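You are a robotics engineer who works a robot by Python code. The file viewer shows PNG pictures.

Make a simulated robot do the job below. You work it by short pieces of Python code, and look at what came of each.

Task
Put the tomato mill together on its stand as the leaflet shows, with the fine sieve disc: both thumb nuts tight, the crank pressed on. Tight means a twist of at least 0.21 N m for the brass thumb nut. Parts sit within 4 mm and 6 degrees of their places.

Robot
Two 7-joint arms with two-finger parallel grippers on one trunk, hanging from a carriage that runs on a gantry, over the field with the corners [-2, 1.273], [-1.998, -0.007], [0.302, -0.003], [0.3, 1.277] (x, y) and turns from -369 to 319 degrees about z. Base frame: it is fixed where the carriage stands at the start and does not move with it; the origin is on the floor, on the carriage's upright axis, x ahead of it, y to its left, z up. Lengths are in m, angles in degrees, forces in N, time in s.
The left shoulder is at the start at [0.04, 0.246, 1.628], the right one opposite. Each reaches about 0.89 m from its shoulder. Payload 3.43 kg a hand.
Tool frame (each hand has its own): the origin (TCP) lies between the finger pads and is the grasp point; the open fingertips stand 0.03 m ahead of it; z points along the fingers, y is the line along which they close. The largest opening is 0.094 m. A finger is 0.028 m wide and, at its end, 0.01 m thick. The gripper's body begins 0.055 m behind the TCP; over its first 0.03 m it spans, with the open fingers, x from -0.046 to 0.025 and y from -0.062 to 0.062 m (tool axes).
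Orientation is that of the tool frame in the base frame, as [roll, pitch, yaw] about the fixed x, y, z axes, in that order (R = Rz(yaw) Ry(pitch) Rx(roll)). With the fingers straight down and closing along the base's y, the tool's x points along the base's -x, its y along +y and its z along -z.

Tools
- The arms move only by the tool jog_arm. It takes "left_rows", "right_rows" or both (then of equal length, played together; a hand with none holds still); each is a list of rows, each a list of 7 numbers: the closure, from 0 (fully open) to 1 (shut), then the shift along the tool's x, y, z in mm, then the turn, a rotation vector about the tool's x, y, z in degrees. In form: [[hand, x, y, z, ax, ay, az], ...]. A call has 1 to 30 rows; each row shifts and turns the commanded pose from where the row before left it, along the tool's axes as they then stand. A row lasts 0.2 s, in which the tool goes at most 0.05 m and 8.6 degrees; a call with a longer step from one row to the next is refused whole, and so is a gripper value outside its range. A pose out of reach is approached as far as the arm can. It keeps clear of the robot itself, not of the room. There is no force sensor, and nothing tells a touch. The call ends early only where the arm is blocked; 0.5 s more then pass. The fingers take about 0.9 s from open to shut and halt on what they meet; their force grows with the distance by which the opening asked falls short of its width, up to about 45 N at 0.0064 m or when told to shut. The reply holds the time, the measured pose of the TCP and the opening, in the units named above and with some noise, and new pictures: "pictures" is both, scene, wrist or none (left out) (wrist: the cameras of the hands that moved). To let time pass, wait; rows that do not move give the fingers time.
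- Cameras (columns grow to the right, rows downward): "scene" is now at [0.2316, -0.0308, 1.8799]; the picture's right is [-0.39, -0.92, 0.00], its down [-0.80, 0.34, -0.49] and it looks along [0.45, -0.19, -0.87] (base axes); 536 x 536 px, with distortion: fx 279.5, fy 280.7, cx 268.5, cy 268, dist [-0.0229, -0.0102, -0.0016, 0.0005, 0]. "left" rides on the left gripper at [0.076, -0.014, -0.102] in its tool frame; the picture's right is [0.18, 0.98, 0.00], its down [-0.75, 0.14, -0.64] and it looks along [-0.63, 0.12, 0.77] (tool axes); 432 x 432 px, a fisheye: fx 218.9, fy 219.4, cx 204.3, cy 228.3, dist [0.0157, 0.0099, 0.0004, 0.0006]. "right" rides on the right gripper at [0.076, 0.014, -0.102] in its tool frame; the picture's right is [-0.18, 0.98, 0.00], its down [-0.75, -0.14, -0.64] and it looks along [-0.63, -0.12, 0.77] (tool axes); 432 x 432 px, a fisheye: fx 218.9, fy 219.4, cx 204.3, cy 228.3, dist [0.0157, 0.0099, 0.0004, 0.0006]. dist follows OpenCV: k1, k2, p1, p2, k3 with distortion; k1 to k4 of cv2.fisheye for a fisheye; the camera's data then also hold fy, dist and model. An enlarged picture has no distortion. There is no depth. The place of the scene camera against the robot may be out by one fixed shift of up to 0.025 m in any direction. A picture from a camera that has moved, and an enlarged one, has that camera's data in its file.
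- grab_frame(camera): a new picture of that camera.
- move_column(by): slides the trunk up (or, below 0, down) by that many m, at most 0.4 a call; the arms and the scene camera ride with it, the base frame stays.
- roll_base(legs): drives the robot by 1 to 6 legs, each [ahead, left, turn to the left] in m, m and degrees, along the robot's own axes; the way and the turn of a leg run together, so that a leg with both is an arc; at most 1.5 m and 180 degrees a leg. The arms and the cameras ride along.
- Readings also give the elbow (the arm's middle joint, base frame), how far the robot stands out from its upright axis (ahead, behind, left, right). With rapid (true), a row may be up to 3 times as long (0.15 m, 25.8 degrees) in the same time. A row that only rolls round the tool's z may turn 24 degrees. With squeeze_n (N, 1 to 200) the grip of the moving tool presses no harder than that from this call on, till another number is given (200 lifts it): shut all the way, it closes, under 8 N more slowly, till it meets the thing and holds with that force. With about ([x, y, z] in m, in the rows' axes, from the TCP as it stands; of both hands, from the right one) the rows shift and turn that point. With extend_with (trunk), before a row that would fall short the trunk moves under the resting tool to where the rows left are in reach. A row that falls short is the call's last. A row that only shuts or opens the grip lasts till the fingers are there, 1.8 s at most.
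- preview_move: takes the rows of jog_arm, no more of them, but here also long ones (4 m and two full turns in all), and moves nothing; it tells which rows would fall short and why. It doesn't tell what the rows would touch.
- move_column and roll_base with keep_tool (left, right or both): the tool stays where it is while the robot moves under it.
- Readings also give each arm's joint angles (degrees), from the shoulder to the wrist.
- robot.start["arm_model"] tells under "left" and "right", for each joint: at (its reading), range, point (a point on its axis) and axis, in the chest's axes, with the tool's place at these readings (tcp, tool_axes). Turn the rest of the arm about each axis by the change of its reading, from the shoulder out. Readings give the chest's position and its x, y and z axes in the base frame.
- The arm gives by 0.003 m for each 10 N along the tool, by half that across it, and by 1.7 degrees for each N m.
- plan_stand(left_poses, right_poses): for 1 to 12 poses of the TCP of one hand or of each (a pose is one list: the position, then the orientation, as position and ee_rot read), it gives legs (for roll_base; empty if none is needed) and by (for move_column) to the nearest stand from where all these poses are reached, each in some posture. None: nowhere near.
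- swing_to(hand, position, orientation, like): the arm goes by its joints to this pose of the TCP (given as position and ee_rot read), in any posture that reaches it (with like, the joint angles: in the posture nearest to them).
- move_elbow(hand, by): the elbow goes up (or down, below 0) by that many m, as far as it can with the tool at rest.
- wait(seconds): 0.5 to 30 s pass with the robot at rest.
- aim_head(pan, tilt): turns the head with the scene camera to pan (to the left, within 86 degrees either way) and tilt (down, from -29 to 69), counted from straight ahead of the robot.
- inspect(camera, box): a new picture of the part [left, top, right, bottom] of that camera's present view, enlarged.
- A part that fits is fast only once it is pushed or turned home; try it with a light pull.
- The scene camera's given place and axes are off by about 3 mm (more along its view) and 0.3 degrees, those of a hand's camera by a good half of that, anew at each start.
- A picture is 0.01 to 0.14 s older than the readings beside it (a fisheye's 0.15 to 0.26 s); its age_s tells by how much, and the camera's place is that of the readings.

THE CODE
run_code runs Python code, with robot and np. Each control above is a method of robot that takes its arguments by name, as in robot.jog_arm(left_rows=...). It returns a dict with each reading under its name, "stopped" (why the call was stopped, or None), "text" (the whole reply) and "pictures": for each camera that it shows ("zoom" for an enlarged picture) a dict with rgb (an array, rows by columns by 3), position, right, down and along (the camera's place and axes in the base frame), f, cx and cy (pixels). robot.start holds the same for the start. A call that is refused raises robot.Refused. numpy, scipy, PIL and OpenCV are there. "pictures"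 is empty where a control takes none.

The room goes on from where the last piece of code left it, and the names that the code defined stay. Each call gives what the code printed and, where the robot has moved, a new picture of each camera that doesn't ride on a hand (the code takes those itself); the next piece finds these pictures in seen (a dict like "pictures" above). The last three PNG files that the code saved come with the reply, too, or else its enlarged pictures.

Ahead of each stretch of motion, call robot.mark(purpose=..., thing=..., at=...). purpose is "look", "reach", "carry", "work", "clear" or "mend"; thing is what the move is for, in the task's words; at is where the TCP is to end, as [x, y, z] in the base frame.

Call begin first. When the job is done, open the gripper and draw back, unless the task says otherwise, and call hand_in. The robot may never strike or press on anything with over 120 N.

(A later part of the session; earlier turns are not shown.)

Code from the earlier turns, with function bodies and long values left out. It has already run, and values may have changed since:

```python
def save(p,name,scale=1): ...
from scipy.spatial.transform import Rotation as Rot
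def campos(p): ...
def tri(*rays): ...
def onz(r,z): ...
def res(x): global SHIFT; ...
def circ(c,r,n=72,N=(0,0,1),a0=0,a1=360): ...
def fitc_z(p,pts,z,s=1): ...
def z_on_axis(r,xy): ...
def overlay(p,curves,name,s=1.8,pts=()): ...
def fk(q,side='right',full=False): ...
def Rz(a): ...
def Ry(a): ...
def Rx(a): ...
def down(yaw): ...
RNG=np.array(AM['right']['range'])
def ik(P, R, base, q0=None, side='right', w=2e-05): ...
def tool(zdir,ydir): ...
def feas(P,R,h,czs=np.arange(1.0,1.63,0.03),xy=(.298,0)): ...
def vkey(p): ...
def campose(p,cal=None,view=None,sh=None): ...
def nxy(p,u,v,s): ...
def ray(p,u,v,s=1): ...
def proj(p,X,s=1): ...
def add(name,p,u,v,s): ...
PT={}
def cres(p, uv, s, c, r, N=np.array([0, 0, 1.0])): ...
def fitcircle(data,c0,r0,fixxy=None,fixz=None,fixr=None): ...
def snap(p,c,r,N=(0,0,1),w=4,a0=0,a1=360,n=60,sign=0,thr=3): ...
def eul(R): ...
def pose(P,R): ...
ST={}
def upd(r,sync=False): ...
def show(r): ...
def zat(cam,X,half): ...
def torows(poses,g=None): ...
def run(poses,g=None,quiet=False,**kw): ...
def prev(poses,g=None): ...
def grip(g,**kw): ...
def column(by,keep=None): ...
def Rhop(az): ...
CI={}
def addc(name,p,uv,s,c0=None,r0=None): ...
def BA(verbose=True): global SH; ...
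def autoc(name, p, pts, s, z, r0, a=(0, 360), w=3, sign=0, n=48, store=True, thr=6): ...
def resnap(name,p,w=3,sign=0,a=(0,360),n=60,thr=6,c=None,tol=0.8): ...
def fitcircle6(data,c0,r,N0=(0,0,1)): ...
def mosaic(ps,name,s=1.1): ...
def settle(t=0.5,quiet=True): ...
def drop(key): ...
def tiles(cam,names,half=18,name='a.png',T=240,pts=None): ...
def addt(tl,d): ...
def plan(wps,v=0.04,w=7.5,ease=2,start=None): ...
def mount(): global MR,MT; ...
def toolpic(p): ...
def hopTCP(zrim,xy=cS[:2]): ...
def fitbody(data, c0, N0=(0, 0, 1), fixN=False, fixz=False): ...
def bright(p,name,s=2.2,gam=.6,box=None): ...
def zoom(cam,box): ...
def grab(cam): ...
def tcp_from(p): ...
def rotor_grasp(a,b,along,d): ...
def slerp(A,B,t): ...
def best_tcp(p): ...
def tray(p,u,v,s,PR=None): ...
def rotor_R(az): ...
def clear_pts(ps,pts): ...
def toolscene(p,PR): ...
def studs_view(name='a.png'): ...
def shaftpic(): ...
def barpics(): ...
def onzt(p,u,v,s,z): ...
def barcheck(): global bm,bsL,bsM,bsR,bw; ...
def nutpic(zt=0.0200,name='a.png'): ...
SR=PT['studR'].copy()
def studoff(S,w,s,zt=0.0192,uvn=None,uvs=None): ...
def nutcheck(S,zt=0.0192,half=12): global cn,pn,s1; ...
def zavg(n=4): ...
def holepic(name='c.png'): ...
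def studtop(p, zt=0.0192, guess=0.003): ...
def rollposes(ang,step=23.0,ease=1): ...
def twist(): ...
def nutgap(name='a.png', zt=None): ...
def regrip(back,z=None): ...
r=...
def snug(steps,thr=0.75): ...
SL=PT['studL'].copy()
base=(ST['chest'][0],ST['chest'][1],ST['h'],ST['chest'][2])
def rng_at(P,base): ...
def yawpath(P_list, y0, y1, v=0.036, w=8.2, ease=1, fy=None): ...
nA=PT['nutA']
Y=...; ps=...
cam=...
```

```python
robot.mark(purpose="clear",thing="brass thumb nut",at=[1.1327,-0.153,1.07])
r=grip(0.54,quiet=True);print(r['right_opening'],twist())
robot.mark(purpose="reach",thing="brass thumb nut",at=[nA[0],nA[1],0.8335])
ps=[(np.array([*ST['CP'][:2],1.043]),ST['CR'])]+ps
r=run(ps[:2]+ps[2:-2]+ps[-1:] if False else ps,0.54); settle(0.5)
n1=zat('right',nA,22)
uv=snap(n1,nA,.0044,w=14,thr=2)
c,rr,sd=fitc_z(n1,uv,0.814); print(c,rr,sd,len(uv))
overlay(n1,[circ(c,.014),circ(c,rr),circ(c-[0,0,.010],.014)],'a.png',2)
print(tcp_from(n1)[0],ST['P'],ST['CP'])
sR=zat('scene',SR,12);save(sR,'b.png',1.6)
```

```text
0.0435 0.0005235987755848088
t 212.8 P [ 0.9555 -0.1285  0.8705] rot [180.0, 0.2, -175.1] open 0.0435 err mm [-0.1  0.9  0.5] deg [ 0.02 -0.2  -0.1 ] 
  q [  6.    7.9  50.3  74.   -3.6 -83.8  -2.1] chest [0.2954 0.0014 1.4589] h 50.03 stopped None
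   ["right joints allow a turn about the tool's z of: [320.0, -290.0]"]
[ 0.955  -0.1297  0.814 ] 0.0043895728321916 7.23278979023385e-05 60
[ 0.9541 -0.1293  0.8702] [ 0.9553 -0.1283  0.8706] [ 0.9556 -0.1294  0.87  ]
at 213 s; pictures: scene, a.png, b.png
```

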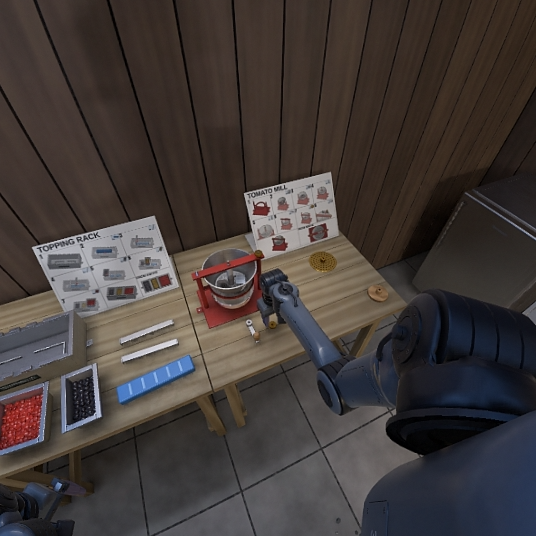

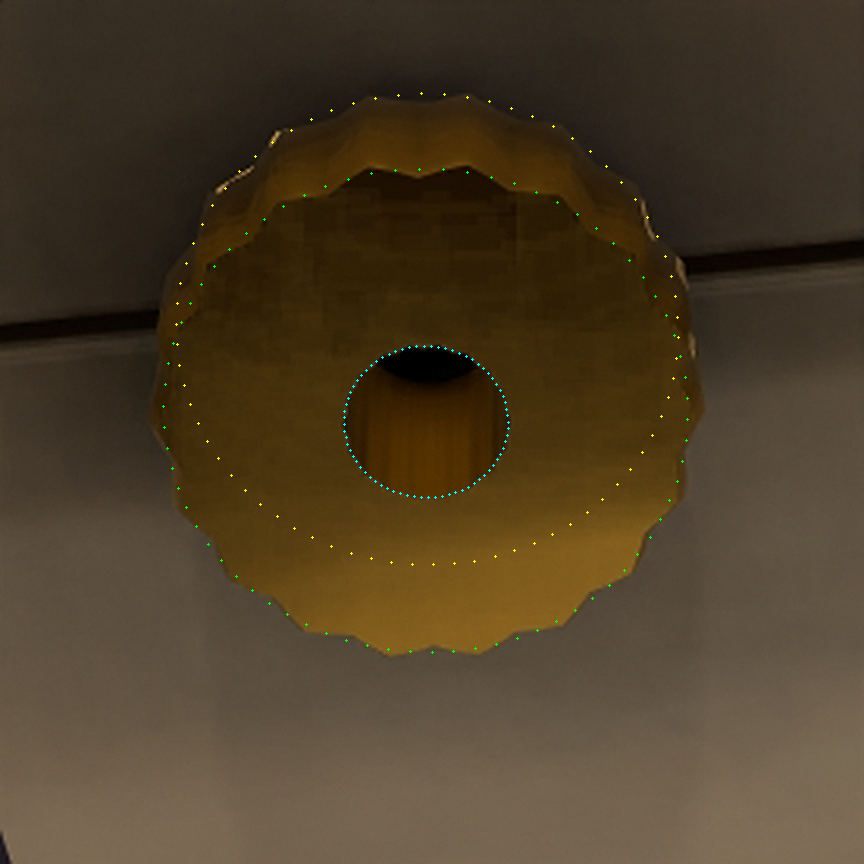

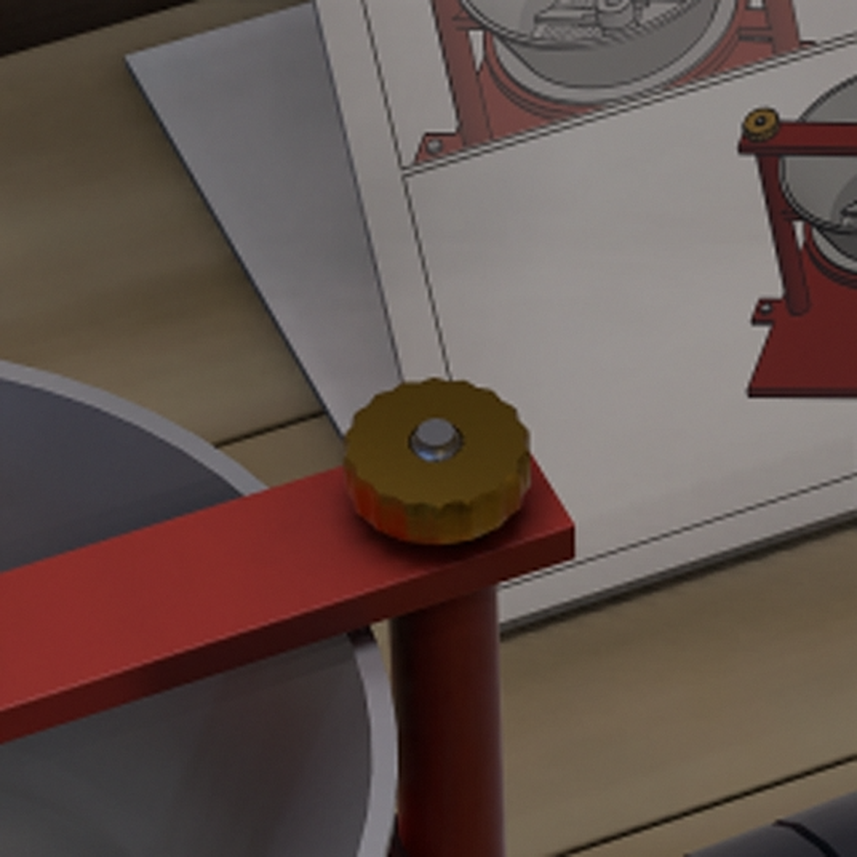

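```python
ps=plan([([0.9563,-0.1297,0.8335],down(5))],v=0.018,ease=1)
r=run(ps,0.56); 
r=grip(1.0,squeeze_n=26); settle(0.5)
pn,cn=nutpic(0.0192)
print(tcp_from(pn)[0],ST['P'])
# carry plan: lift, turn the base 11 deg, go on to the left stud
ps1,Y=yawpath([[0.9563,-0.1297,0.93],[0.985,-0.13,1.0],[1.03,-0.13,1.075]],5,110,v=0.036,ease=2,fy=([0,.05,1],[0,0,1]))
cam=clear_pts(ps1,[np.array([.10,.014,-.085]),np.array([-.046,.062,-.055]),np.array([-.046,-.062,-.055]),np.array([0,.027,.0335]),np.array([0,-.027,.0335])])
for (p,R),y,c in zip(ps1,Y,cam):
    d=np.linalg.norm(c[:,:2]-PT['shaft'][:2],axis=1);print(p.round(3),round(y),'cam',d[0].round(3),c[0,2].round(3),'body',d[1:3].min().round(3),c[1,2].round(3),'tips',d[3:].min().round(3),c[3,2].round(3))
prev(ps1)
o=np.array([.295,.001,0]);print(o+Rz(11)@(np.array([1.03,-0.13,1.075])-o))
```

```text
t 214.6 P [ 0.9564 -0.1283  0.8336] rot [180.0, 0.1, -175.3] open 0.0415 err mm [0.1 1.4 0.1] deg [ 0.01 -0.1  -0.3 ] 
  q [  7.1   9.5  49.6  65.5  -3.1 -77.3  -2. ] chest [0.2954 0.0013 1.4589] h 50.03 stopped None
   ["right joints allow a turn about the tool's z of: [310.0, -290.0]"]
t 216.6 P [ 0.9566 -0.1283  0.8337] rot [180.0, 0.1, -175.3] open 0.0291 err mm [0.3 1.4 0.2] deg [ 0.01 -0.1  -0.3 ] 
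  q [  7.2   9.5  49.6  65.5  -3.2 -77.3  -2. ] chest [0.2954 0.0013 1.4589] h 50.03 stopped None
   ["right joints allow a turn about the tool's z of: [310.0, -290.0]"]
nut in tool [0.0006 0.0002 0.0192] 0.0043 0.00019 57
[ 0.9561 -0.1299  0.834 ] [ 0.9566 -0.1283  0.8337]
[ 0.956 -0.13   0.845] 5 cam 0.289 0.93 body 0.138 0.9 tips 0.189 0.811
[ 0.957 -0.13   0.858] 10 cam 0.292 0.943 body 0.143 0.913 tips 0.191 0.825
[ 0.957 -0.13   0.876] 18 cam 0.295 0.961 body 0.151 0.931 tips 0.194 0.842
[ 0.958 -0.13   0.894] 25 cam 0.296 0.979 body 0.16 0.949 tips 0.197 0.86
[ 0.96  -0.13   0.912] 33 cam 0.295 0.997 body 0.153 0.967 tips 0.194 0.878
[ 0.962 -0.13   0.93 ] 41 cam 0.293 1.015 body 0.143 0.985 tips 0.188 0.896
[ 0.965 -0.13   0.947] 48 cam 0.289 1.032 body 0.132 1.002 tips 0.182 0.914
[ 0.97  -0.13   0.964] 56 cam 0.282 1.049 body 0.121 1.019 tips 0.174 0.931
[ 0.978 -0.13   0.981] 64 cam 0.273 1.066 body 0.109 1.036 tips 0.165 0.947
[ 0.986 -0.13   0.997] 72 cam 0.263 1.082 body 0.098 1.052 tips 0.156 0.963
[ 0.994 -0.13   1.013] 79 cam 0.252 1.098 body 0.089 1.068 tips 0.146 0.979
[ 1.003 -0.13   1.028] 87 cam 0.24 1.113 body 0.08 1.083 tips 0.137 0.995
[ 1.012 -0.13   1.044] 95 cam 0.229 1.129 body 0.073 1.099 tips 0.128 1.011
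[ 1.021 -0.13   1.06 ] 102 cam 0.217 1.145 body 0.068 1.115 tips 0.119 1.026
[ 1.027 -0.13   1.07 ] 107 cam 0.209 1.155 body 0.066 1.125 tips 0.114 1.036
[ 1.03  -0.13   1.075] 110 cam 0.205 1.16 body 0.065 1.13 tips 0.111 1.041
16 rows: every row is in reach
[1.0415 0.0127 1.075 ]
at 217 s; pictures: scene, a.png
```

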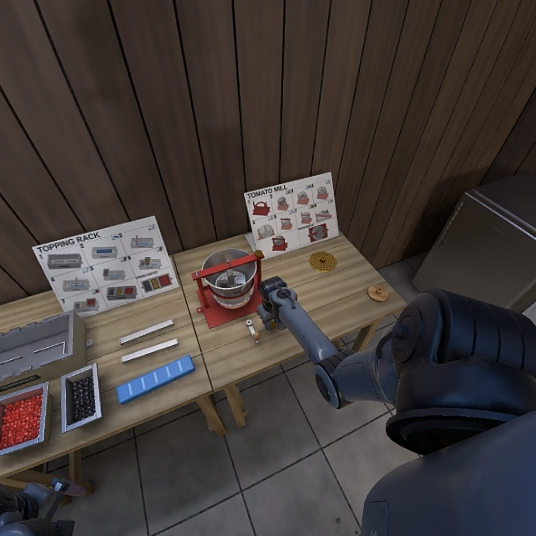

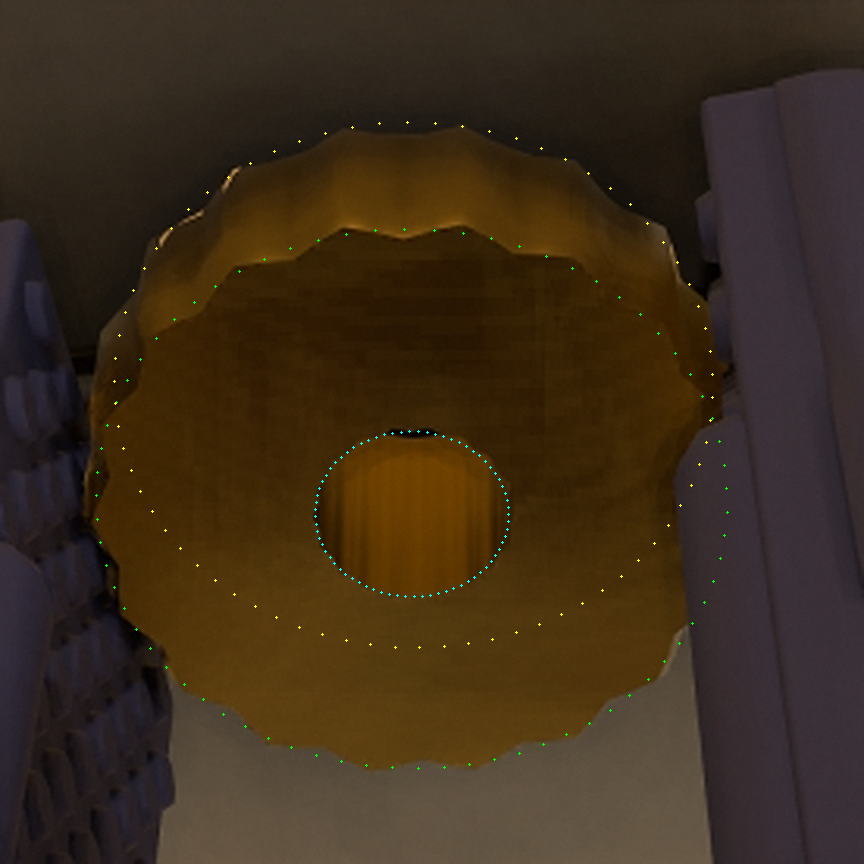

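```python
robot.mark(purpose="carry",thing="brass thumb nut",at=[SL[0],SL[1],1.039])
r=run(ps1,1.0)
if not r['stopped'] and r['right_opening']>0.025:
    r=robot.roll_base(legs=[[0,0,11]]);upd(r,sync=True);show(r)
    print(ST['CP'],Rot.from_matrix(ST['CR']@down(0).T).as_rotvec(degrees=True))
```

```text
t 220.8 P [ 1.0289 -0.1293  1.0758] rot [-179.9, 0.2, -70.1] open 0.0291 err mm [-1.1  0.7  0.8] deg [ 0.22 -0.03 -0.1 ] 
  q [  27.9   15.5   65.5   81.1  -50.  -115.3  -77.7] chest [0.2953 0.0013 1.4589] h 50.03 stopped None
   ["right joints allow a turn about the tool's z of: [50.0, -90.0]"]
t 222.0 P [1.0412 0.0102 1.0749] rot [180.0, 0.1, -59.1] open 0.0291 err mm [0. 0. 0.] deg [0. 0. 0.] 
  q [  27.9   15.5   65.5   81.2  -50.  -115.2  -77.7] chest [0.2955 0.0011 1.4589] h 60.88 stopped None
[1.0412 0.0102 1.0749] [  0.1055  -0.0598 120.9   ]
at 222 s; pictures: scene
```

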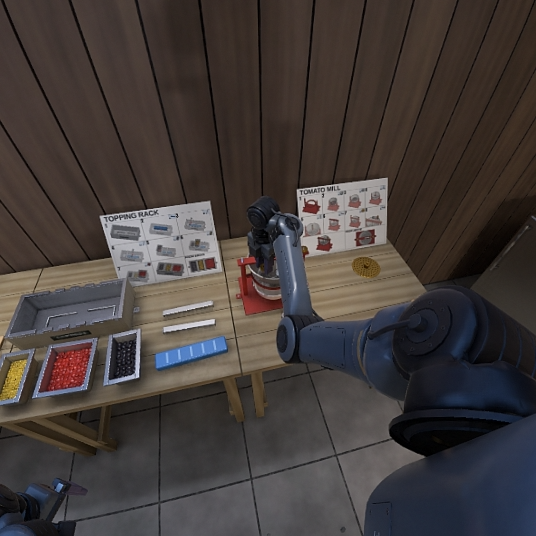

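```python
ST['CR']=down(120.9)
Y0=205
ps,Y=yawpath([[1.09,0.042,1.088],[SL[0]-.0003,SL[1],1.083]],120.9,Y0,v=0.03,ease=1,fy=([0,1],[0,1]))
prev(ps)
r=run(ps,1.0);settle(0.5)
pn,cn=nutpic(0.0195)
w1=zat('right',SL,16);overlay(w1,[circ(SL,.003),circ(SL-[0,0,.016],.0049)],'b.png',2)
s1=zat('scene',SL+[0,0,.02],20);save(s1,'c.png',1.6)
c=studoff(SL,w1,s1)
```

```text
12 rows: every row is in reach
t 224.8 P [1.1317 0.0713 1.0825] rot [180.0, 0.0, 25.0] open 0.0291 err mm [ 0.1  0.2 -0.5] deg [-0. -0.  0.] 
  q [  42.2   40.5   38.9   35.7  -64.   -93.  -133.9] chest [0.2953 0.0014 1.4589] h 60.89 stopped None
   ["right joints allow a turn about the tool's z of: [360.0, -50.0]"]
nut in tool [0.0004 0.0002 0.0195] 0.00435 0.00015 57
stud in tool [-0.0005  0.0014  0.0671] 0.003 9e-05 58  world offset stud-tcp [ 0.0003 -0.0014 -0.0671] TCP cam [1.1323 0.0727 1.084 ] rd [1.1322 0.0713 1.0827] cmd [1.1316 0.0711 1.083 ]
at 225 s; pictures: scene, a.png, b.png, c.png
```

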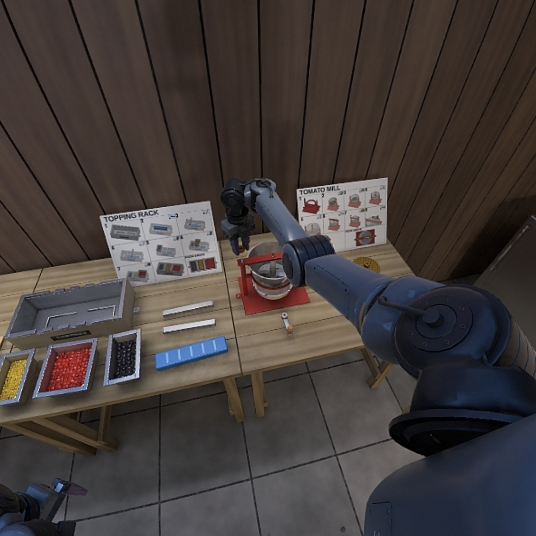

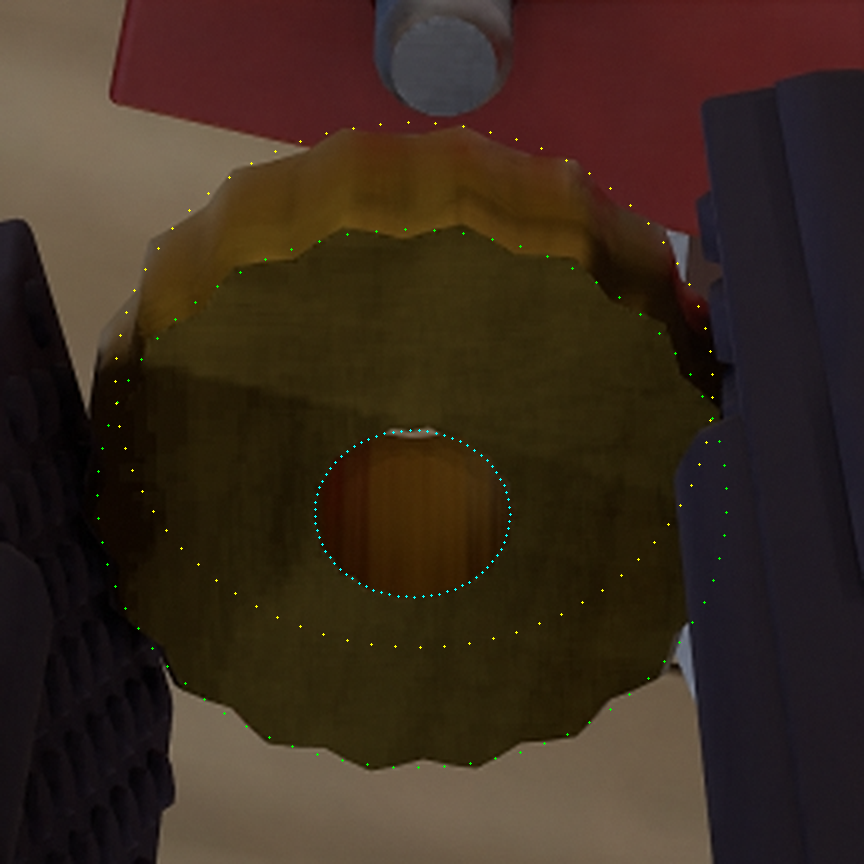

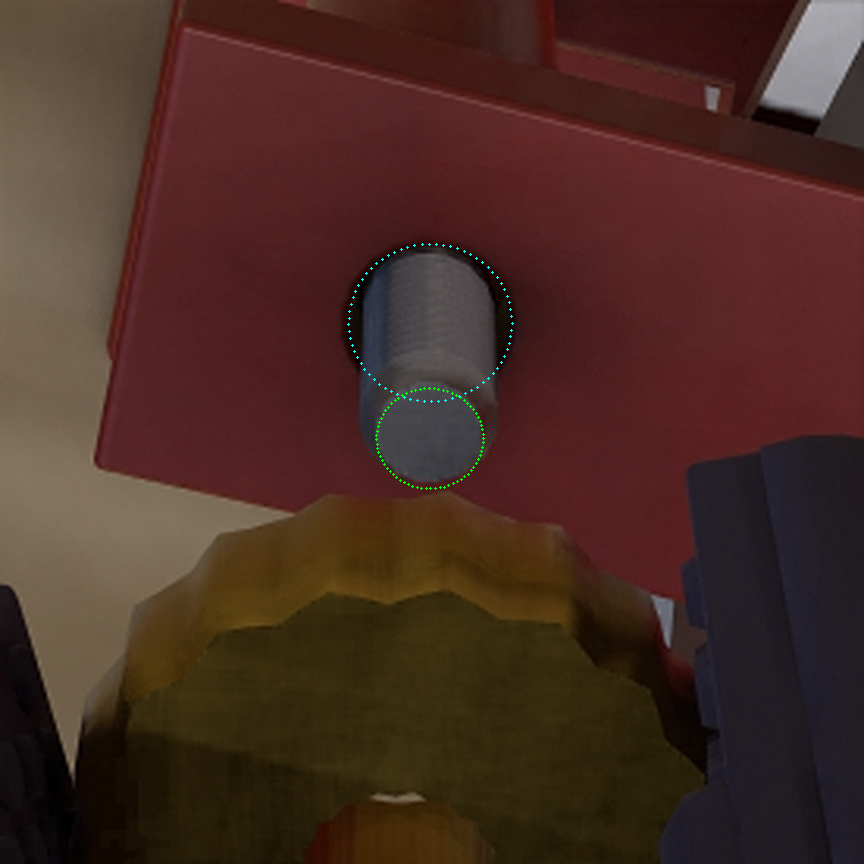

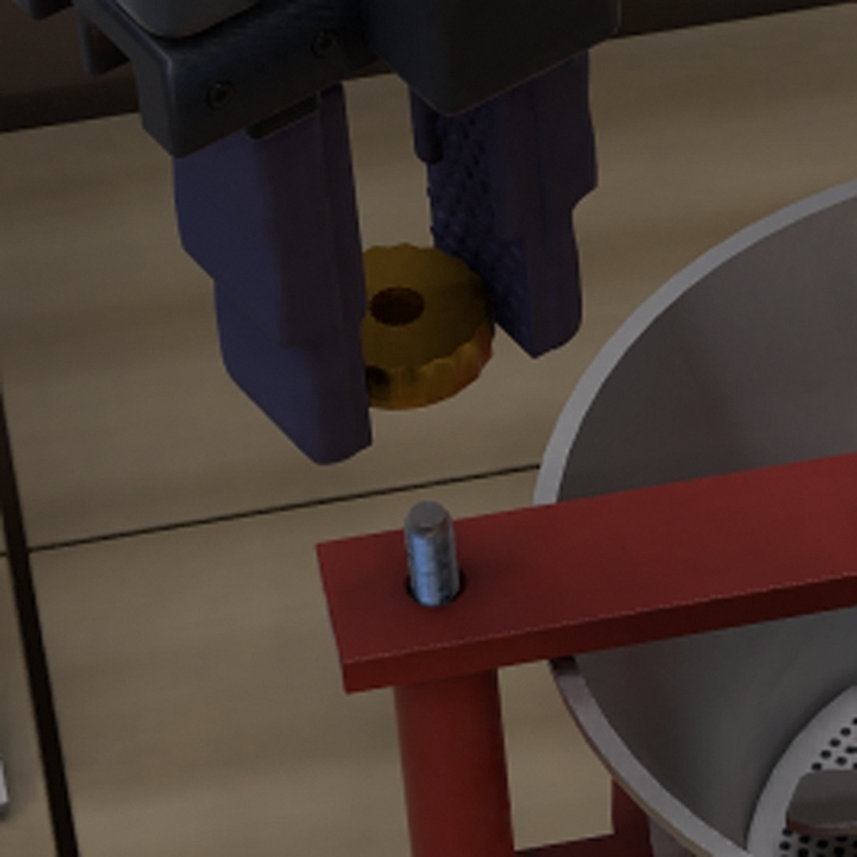

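```python
a=onz(ray(s1,427,515,1.6),1.0163)
t=toolpic(w1)
uv=snap(t,c,.003,w=4,thr=2,sign=-1)
for zT in [1.082,1.083,1.084,1.085]:
    b=onz(ray(s1,397,305,1.6),zT-.0195)
    cc,_,_=fitc_z(t,uv,zT-1.0163)
    print(zT,'scene stud-nut',((a-b)[:2]*1e3).round(2),'wrist',((down(Y0)@(cc-cn))[:2]*1e3).round(2))
```

```text
1.082 scene stud-nut [-1.58 -1.11] wrist [ 0.3  -1.29]
1.083 scene stud-nut [-0.54 -1.19] wrist [-0.14 -1.4 ]
1.084 scene stud-nut [ 0.5  -1.28] wrist [-0.59 -1.51]
1.085 scene stud-nut [ 1.53 -1.37] wrist [-1.04 -1.62]
at 225 s; pictures: none, as the robot has not moved
```

```python
AL=np.array([1.1314,0.0698])
ps=plan([([AL[0],AL[1],1.065],down(Y0)),([AL[0],AL[1],1.052],down(Y0))],v=0.014,ease=1)+[(np.array([AL[0],AL[1],z]),down(Y0)) for z in (1.048,1.0445)]
r=run(ps,1.0)
if ST['P'][2]-ST['CP'][2]<0.0022:
    r=run([(np.array([AL[0],AL[1],z]),down(Y0)) for z in (1.041,1.038,1.036)],1.0)
settle(0.5)
nutgap('a.png');s1=zat('scene',SL+[0,0,.003],12);save(s1,'b.png',1.6);print(ST['P'],tcp_from(grab('right'))[0])
```

```text
t 226.7 P [1.1325 0.072  1.0451] rot [180.0, 0.0, 24.9] open 0.0291 err mm [1.1 2.2 0.6] deg [-0.  -0.  -0.1] 
  q [  39.8   41.5   32.7   32.1  -56.4  -84.4 -138.6] chest [0.2953 0.0013 1.4589] h 60.9 stopped None
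   ["right joints allow a turn about the tool's z of: [360.0, -40.0]"]
t 227.5 P [1.1305 0.071  1.038 ] rot [179.9, 0.1, 24.9] open 0.0291 err mm [-0.9  1.2  2. ] deg [-0.13  0.05 -0.1 ] 
  q [  39.7   41.6   31.8   31.3  -55.   -83.2 -139.5] chest [0.2954 0.0013 1.4591] h 60.9 stopped None
   ["right joints allow a turn about the tool's z of: [360.0, -40.0]"]
stud top px 435.3 469.6 1002
[1.1305 0.071  1.038 ] [1.133  0.0723 1.0389]
at 228 s; pictures: scene, a.png, b.png
```

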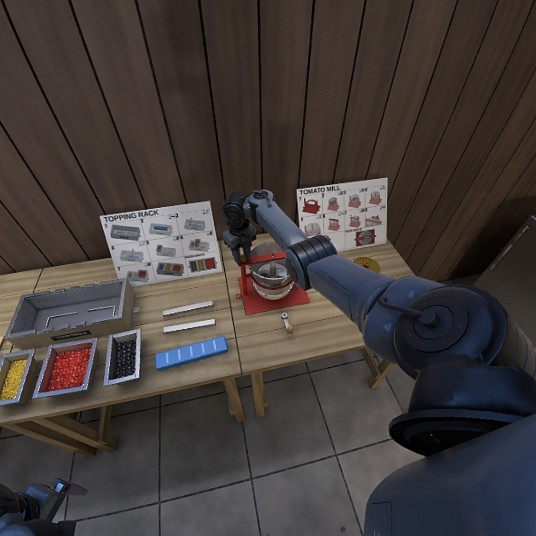

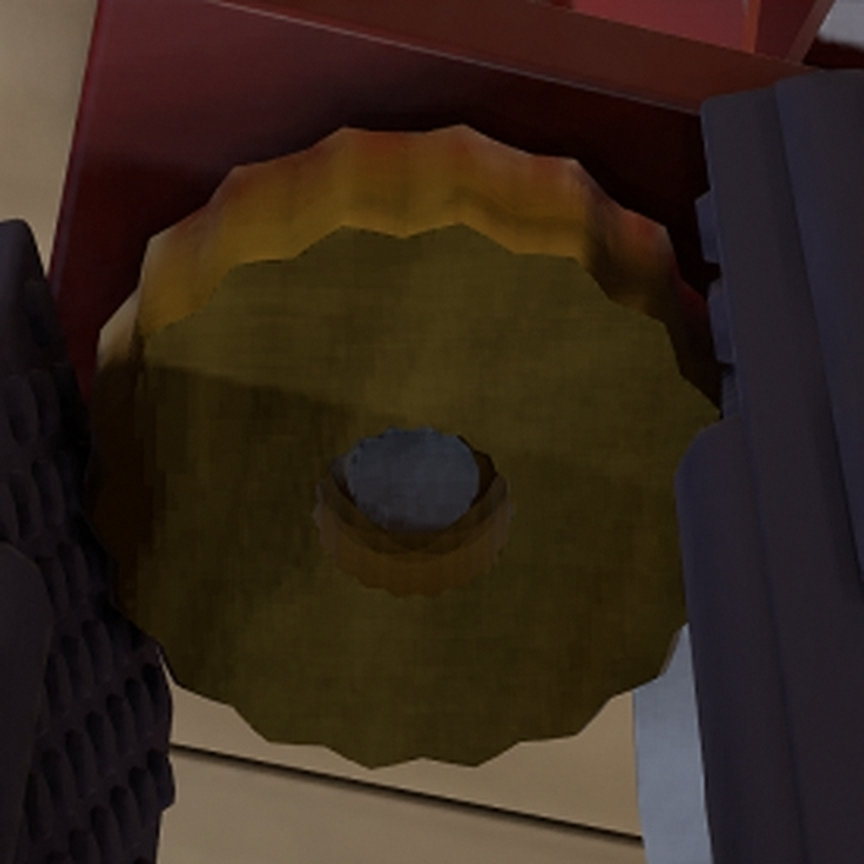

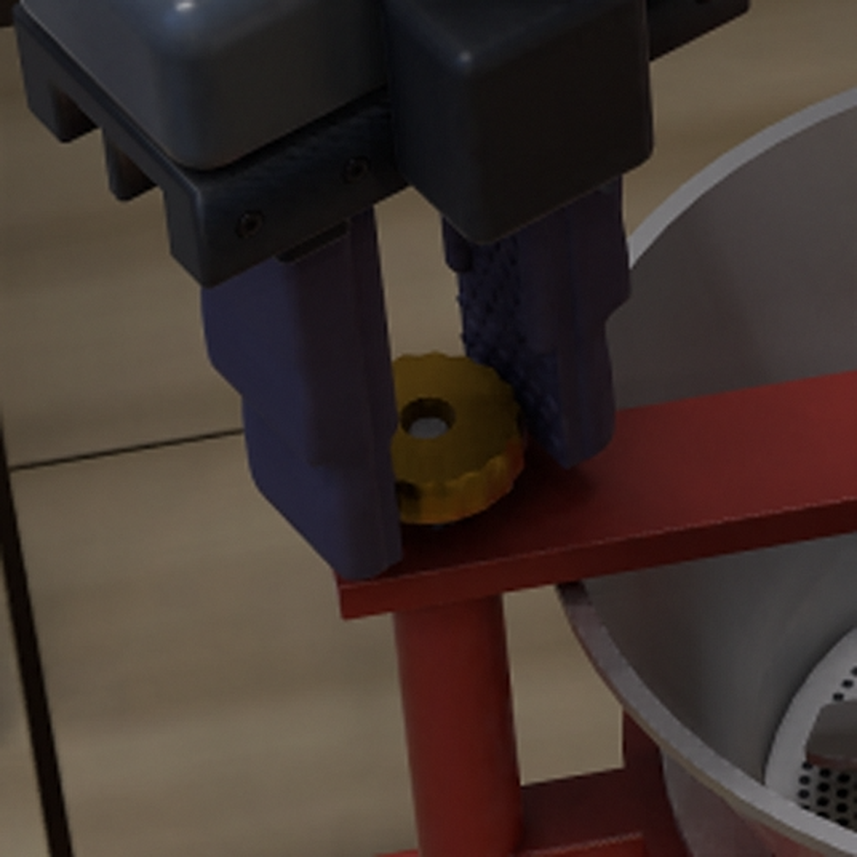

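```python
robot.mark(purpose="work",thing="brass thumb nut",at=[AL[0],AL[1],1.0345])
ps=rollposes(365);prev(ps);r=run(ps,1.0);settle(0.5);print('twist',twist());p=zoom('right',[178,170,226,218]);save(p,'a.png',2)
prev(rollposes(-382.5))
```

```text
17 rows: every row is in reach
t 231.8 P [1.1327 0.0699 1.0376] rot [-179.9, 0.2, 19.6] open 0.0291 err mm [1.3 0.1 1.6] deg [ 0.03  0.22 -0.4 ] 
  q [ 59.   33.1  41.4  16.3  63.3 -66.7 112.4] chest [0.2956 0.0013 1.4595] h 60.9 stopped None
   ["right joints allow a turn about the tool's z of: [60.0, -360.0]"]
twist -0.4001740252289708
18 rows: every row is in reach
at 232 s; pictures: scene, a.png
```

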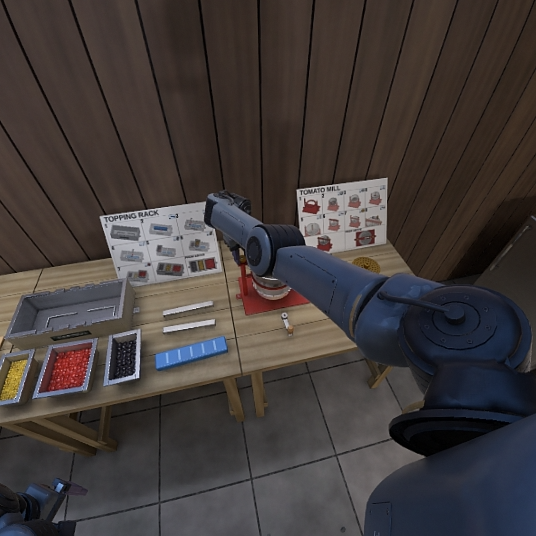

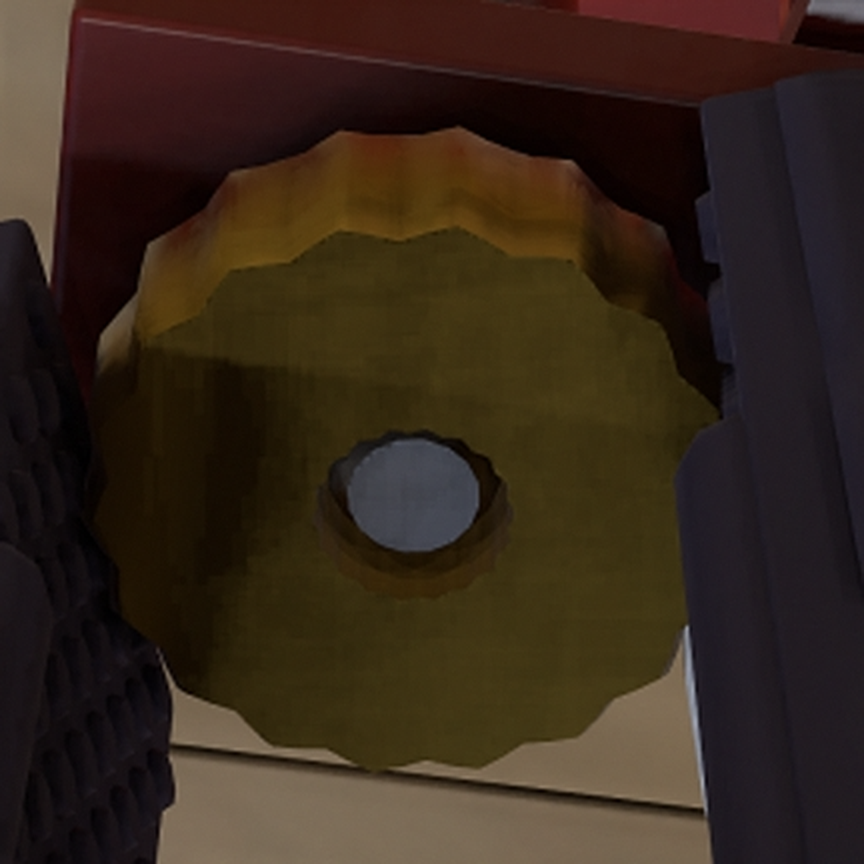

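```python
r=regrip(382.5)
if not r['stopped']:
    r=run(rollposes(382.5),1.0);print('twist',twist())
    if not r['stopped'] and twist()<0.2:
        r=regrip(360)
        if not r['stopped']:
            r=run(rollposes(360),1.0);print('twist',twist())
settle(0.5);p=zoom('right',[178,170,226,218]);save(p,'a.png',2);print(twist())
```

```text
t 238.6 P [1.1321 0.0698 1.0367] rot [179.9, 0.1, 42.5] open 0.0271 err mm [0.7 0.  0.7] deg [-0.14  0.01  0.  ] 
  q [  43.9   45.5   21.5   23.5  -60.1  -75.  -150.4] chest [0.2954 0.0014 1.4594] h 60.9 stopped None
   ["right joints allow a turn about the tool's z of: [360.0, -30.0]"]
t 242.6 P [1.1319 0.071  1.0333] rot [179.8, -0.1, 19.8] open 0.027 err mm [ 0.5  1.2 -2.7] deg [-0.15 -0.16 -0.2 ] 
  q [ 59.3  33.   42.4  15.9  63.6 -65.  111.6] chest [ 0.2956 -0.0003  1.4577] h 60.89 stopped None
   ["right joints allow a turn about the tool's z of: [60.0, -360.0]"]
twist -0.20017427907739635
t 248.9 P [1.1327 0.0703 1.0368] rot [-179.9, -0.2, 20.1] open 0.0269 err mm [1.3 0.5 0.8] deg [ 0.16 -0.15  0.1 ] 
  q [  41.    43.3   27.8   28.1  -57.3  -79.5 -131.6] chest [0.2956 0.0014 1.4596] h 60.9 stopped None
   ["right joints allow a turn about the tool's z of: [360.0, -50.0]"]
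t 252.7 P [1.1315 0.0704 1.0358] rot [180.0, 0.1, 19.9] open 0.027 err mm [ 0.1  0.6 -0.2] deg [-0.03  0.09 -0.1 ] 
  q [ 59.5  33.2  42.3  15.5  63.4 -65.2 111.8] chest [0.2957 0.0009 1.4585] h 60.9 stopped None
   ["right joints allow a turn about the tool's z of: [60.0, -360.0]"]
twist -0.0999999746152179
-0.0999999746152179
at 253 s; pictures: scene, a.png
```

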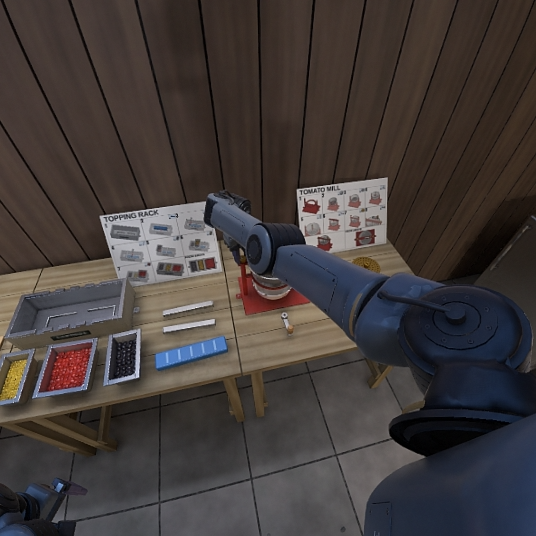

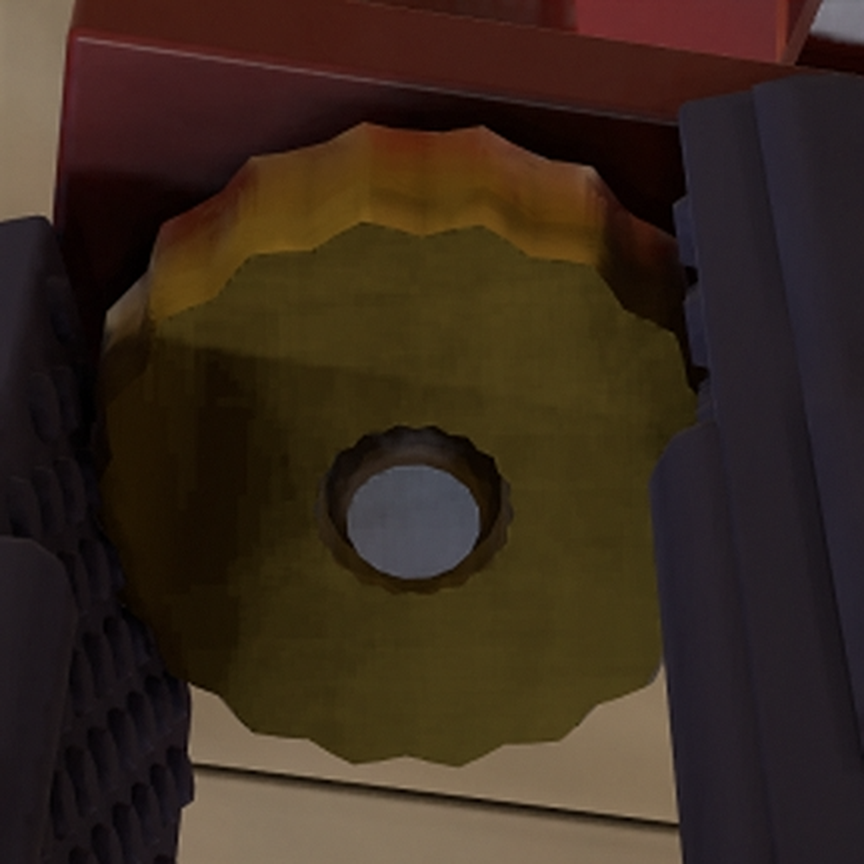

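```python
r=grip(0.60,quiet=True)
r=run(rollposes(-360),0.60,quiet=True)
if not r['stopped']:
    r=run([(np.array([*ST['CP'][:2],1.0348]),ST['CR'])],1.0,quiet=True,squeeze_n=24)
    r=grip(1.0)
    r=run(rollposes(330),1.0);b0_=twist();print('twist',b0_)
    snug([16,8,6],thr=b0_+0.78)
settle(0.5);p=zoom('right',[178,170,226,218]);save(p,'a.png',2);print(twist())
```

```text
t 259.2 P [1.1321 0.071  1.0342] rot [180.0, 0.0, 19.7] open 0.0272 err mm [ 0.7  1.2 -0.6] deg [-0.  -0.  -0.3] 
  q [  41.2   43.5   27.3   27.9  -57.5  -79.2 -131. ] chest [0.2957 0.001  1.4581] h 60.9 stopped None
   ["right joints allow a turn about the tool's z of: [360.0, -50.0]"]
t 263.0 P [1.132  0.0702 1.0344] rot [179.9, 0.0, 49.8] open 0.0272 err mm [ 0.6  0.4 -0.4] deg [-0.06 -0.08 -0.2 ] 
  q [ 56.6  32.2  39.6  19.5  62.  -69.7  83.8] chest [0.2957 0.001  1.4584] h 60.9 stopped None
   ["right joints allow a turn about the tool's z of: [90.0, -360.0]"]
twist -0.19999994923042827
16 twist 0.2 open 0.0272 P [1.1318 0.0703 1.0344] J7 98.1 None
24 twist 0.7 open 0.0273 P [1.1316 0.0704 1.0345] J7 105.3 None
0.49982483245389636
at 265 s; pictures: scene, a.png
```

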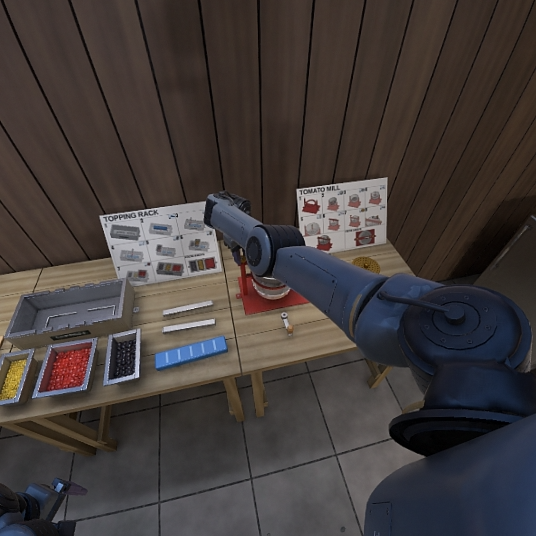

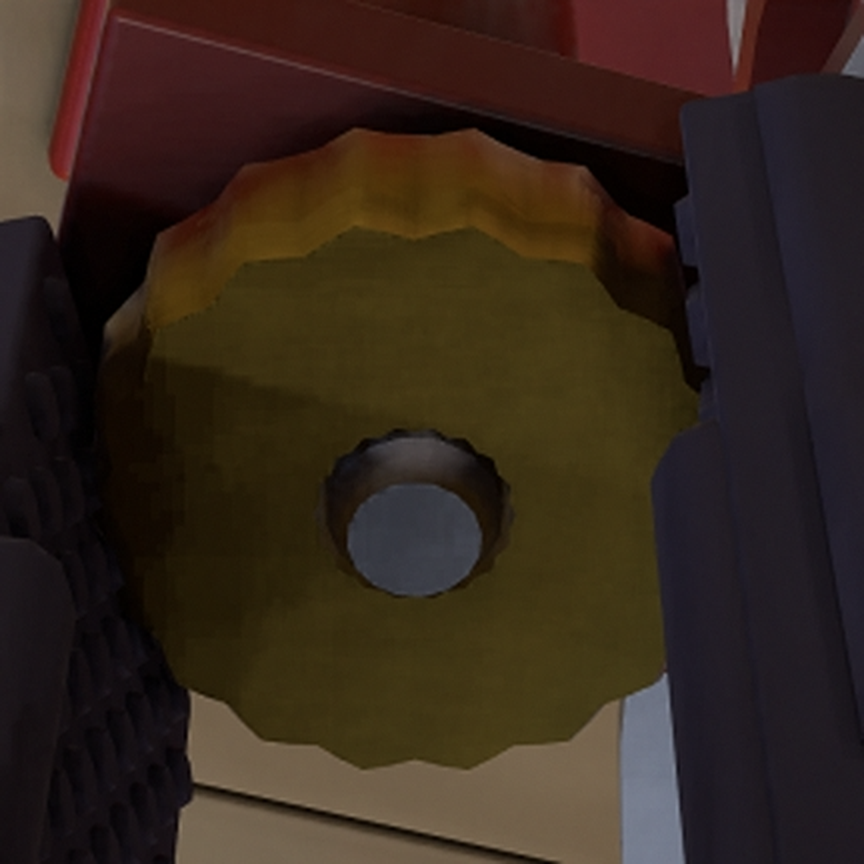

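```python
CH=PT['crankH'];CK=PT['crankK']
sc=zat('scene',(CH+CK)/2,16)
overlay(sc,[circ(CH,.0125),circ(CH-[0,0,.018],.0125),circ(CH,.0035),circ(CK,.007)],'a.png',1.8)
sc2=zat('scene',[1.06,-0.045,.87],50);save(sc2,'b.png',1.8)
g=grab('right');print(proj(g,CH),proj(g,CK));save(g,'c.png',2)
print(CI)
```

```text
[[246.4859 217.4091]] [[235.7124 254.0986]]
{'rimI': array([ 0.9602, -0.3659,  0.8954,  0.0918]), 'ringO': array([ 1.1325, -0.0403,  0.9218,  0.0844]), 'disc': array([ 1.153 , -0.2837,  0.8024,  0.0614]), 'rim2': array([ 1.1317, -0.0411,  0.9878,  0.0921]), 'disc2': array([ 1.1315, -0.0396,  0.8995,  0.0609])}
at 265 s; pictures: a.png, b.png, c.png
```

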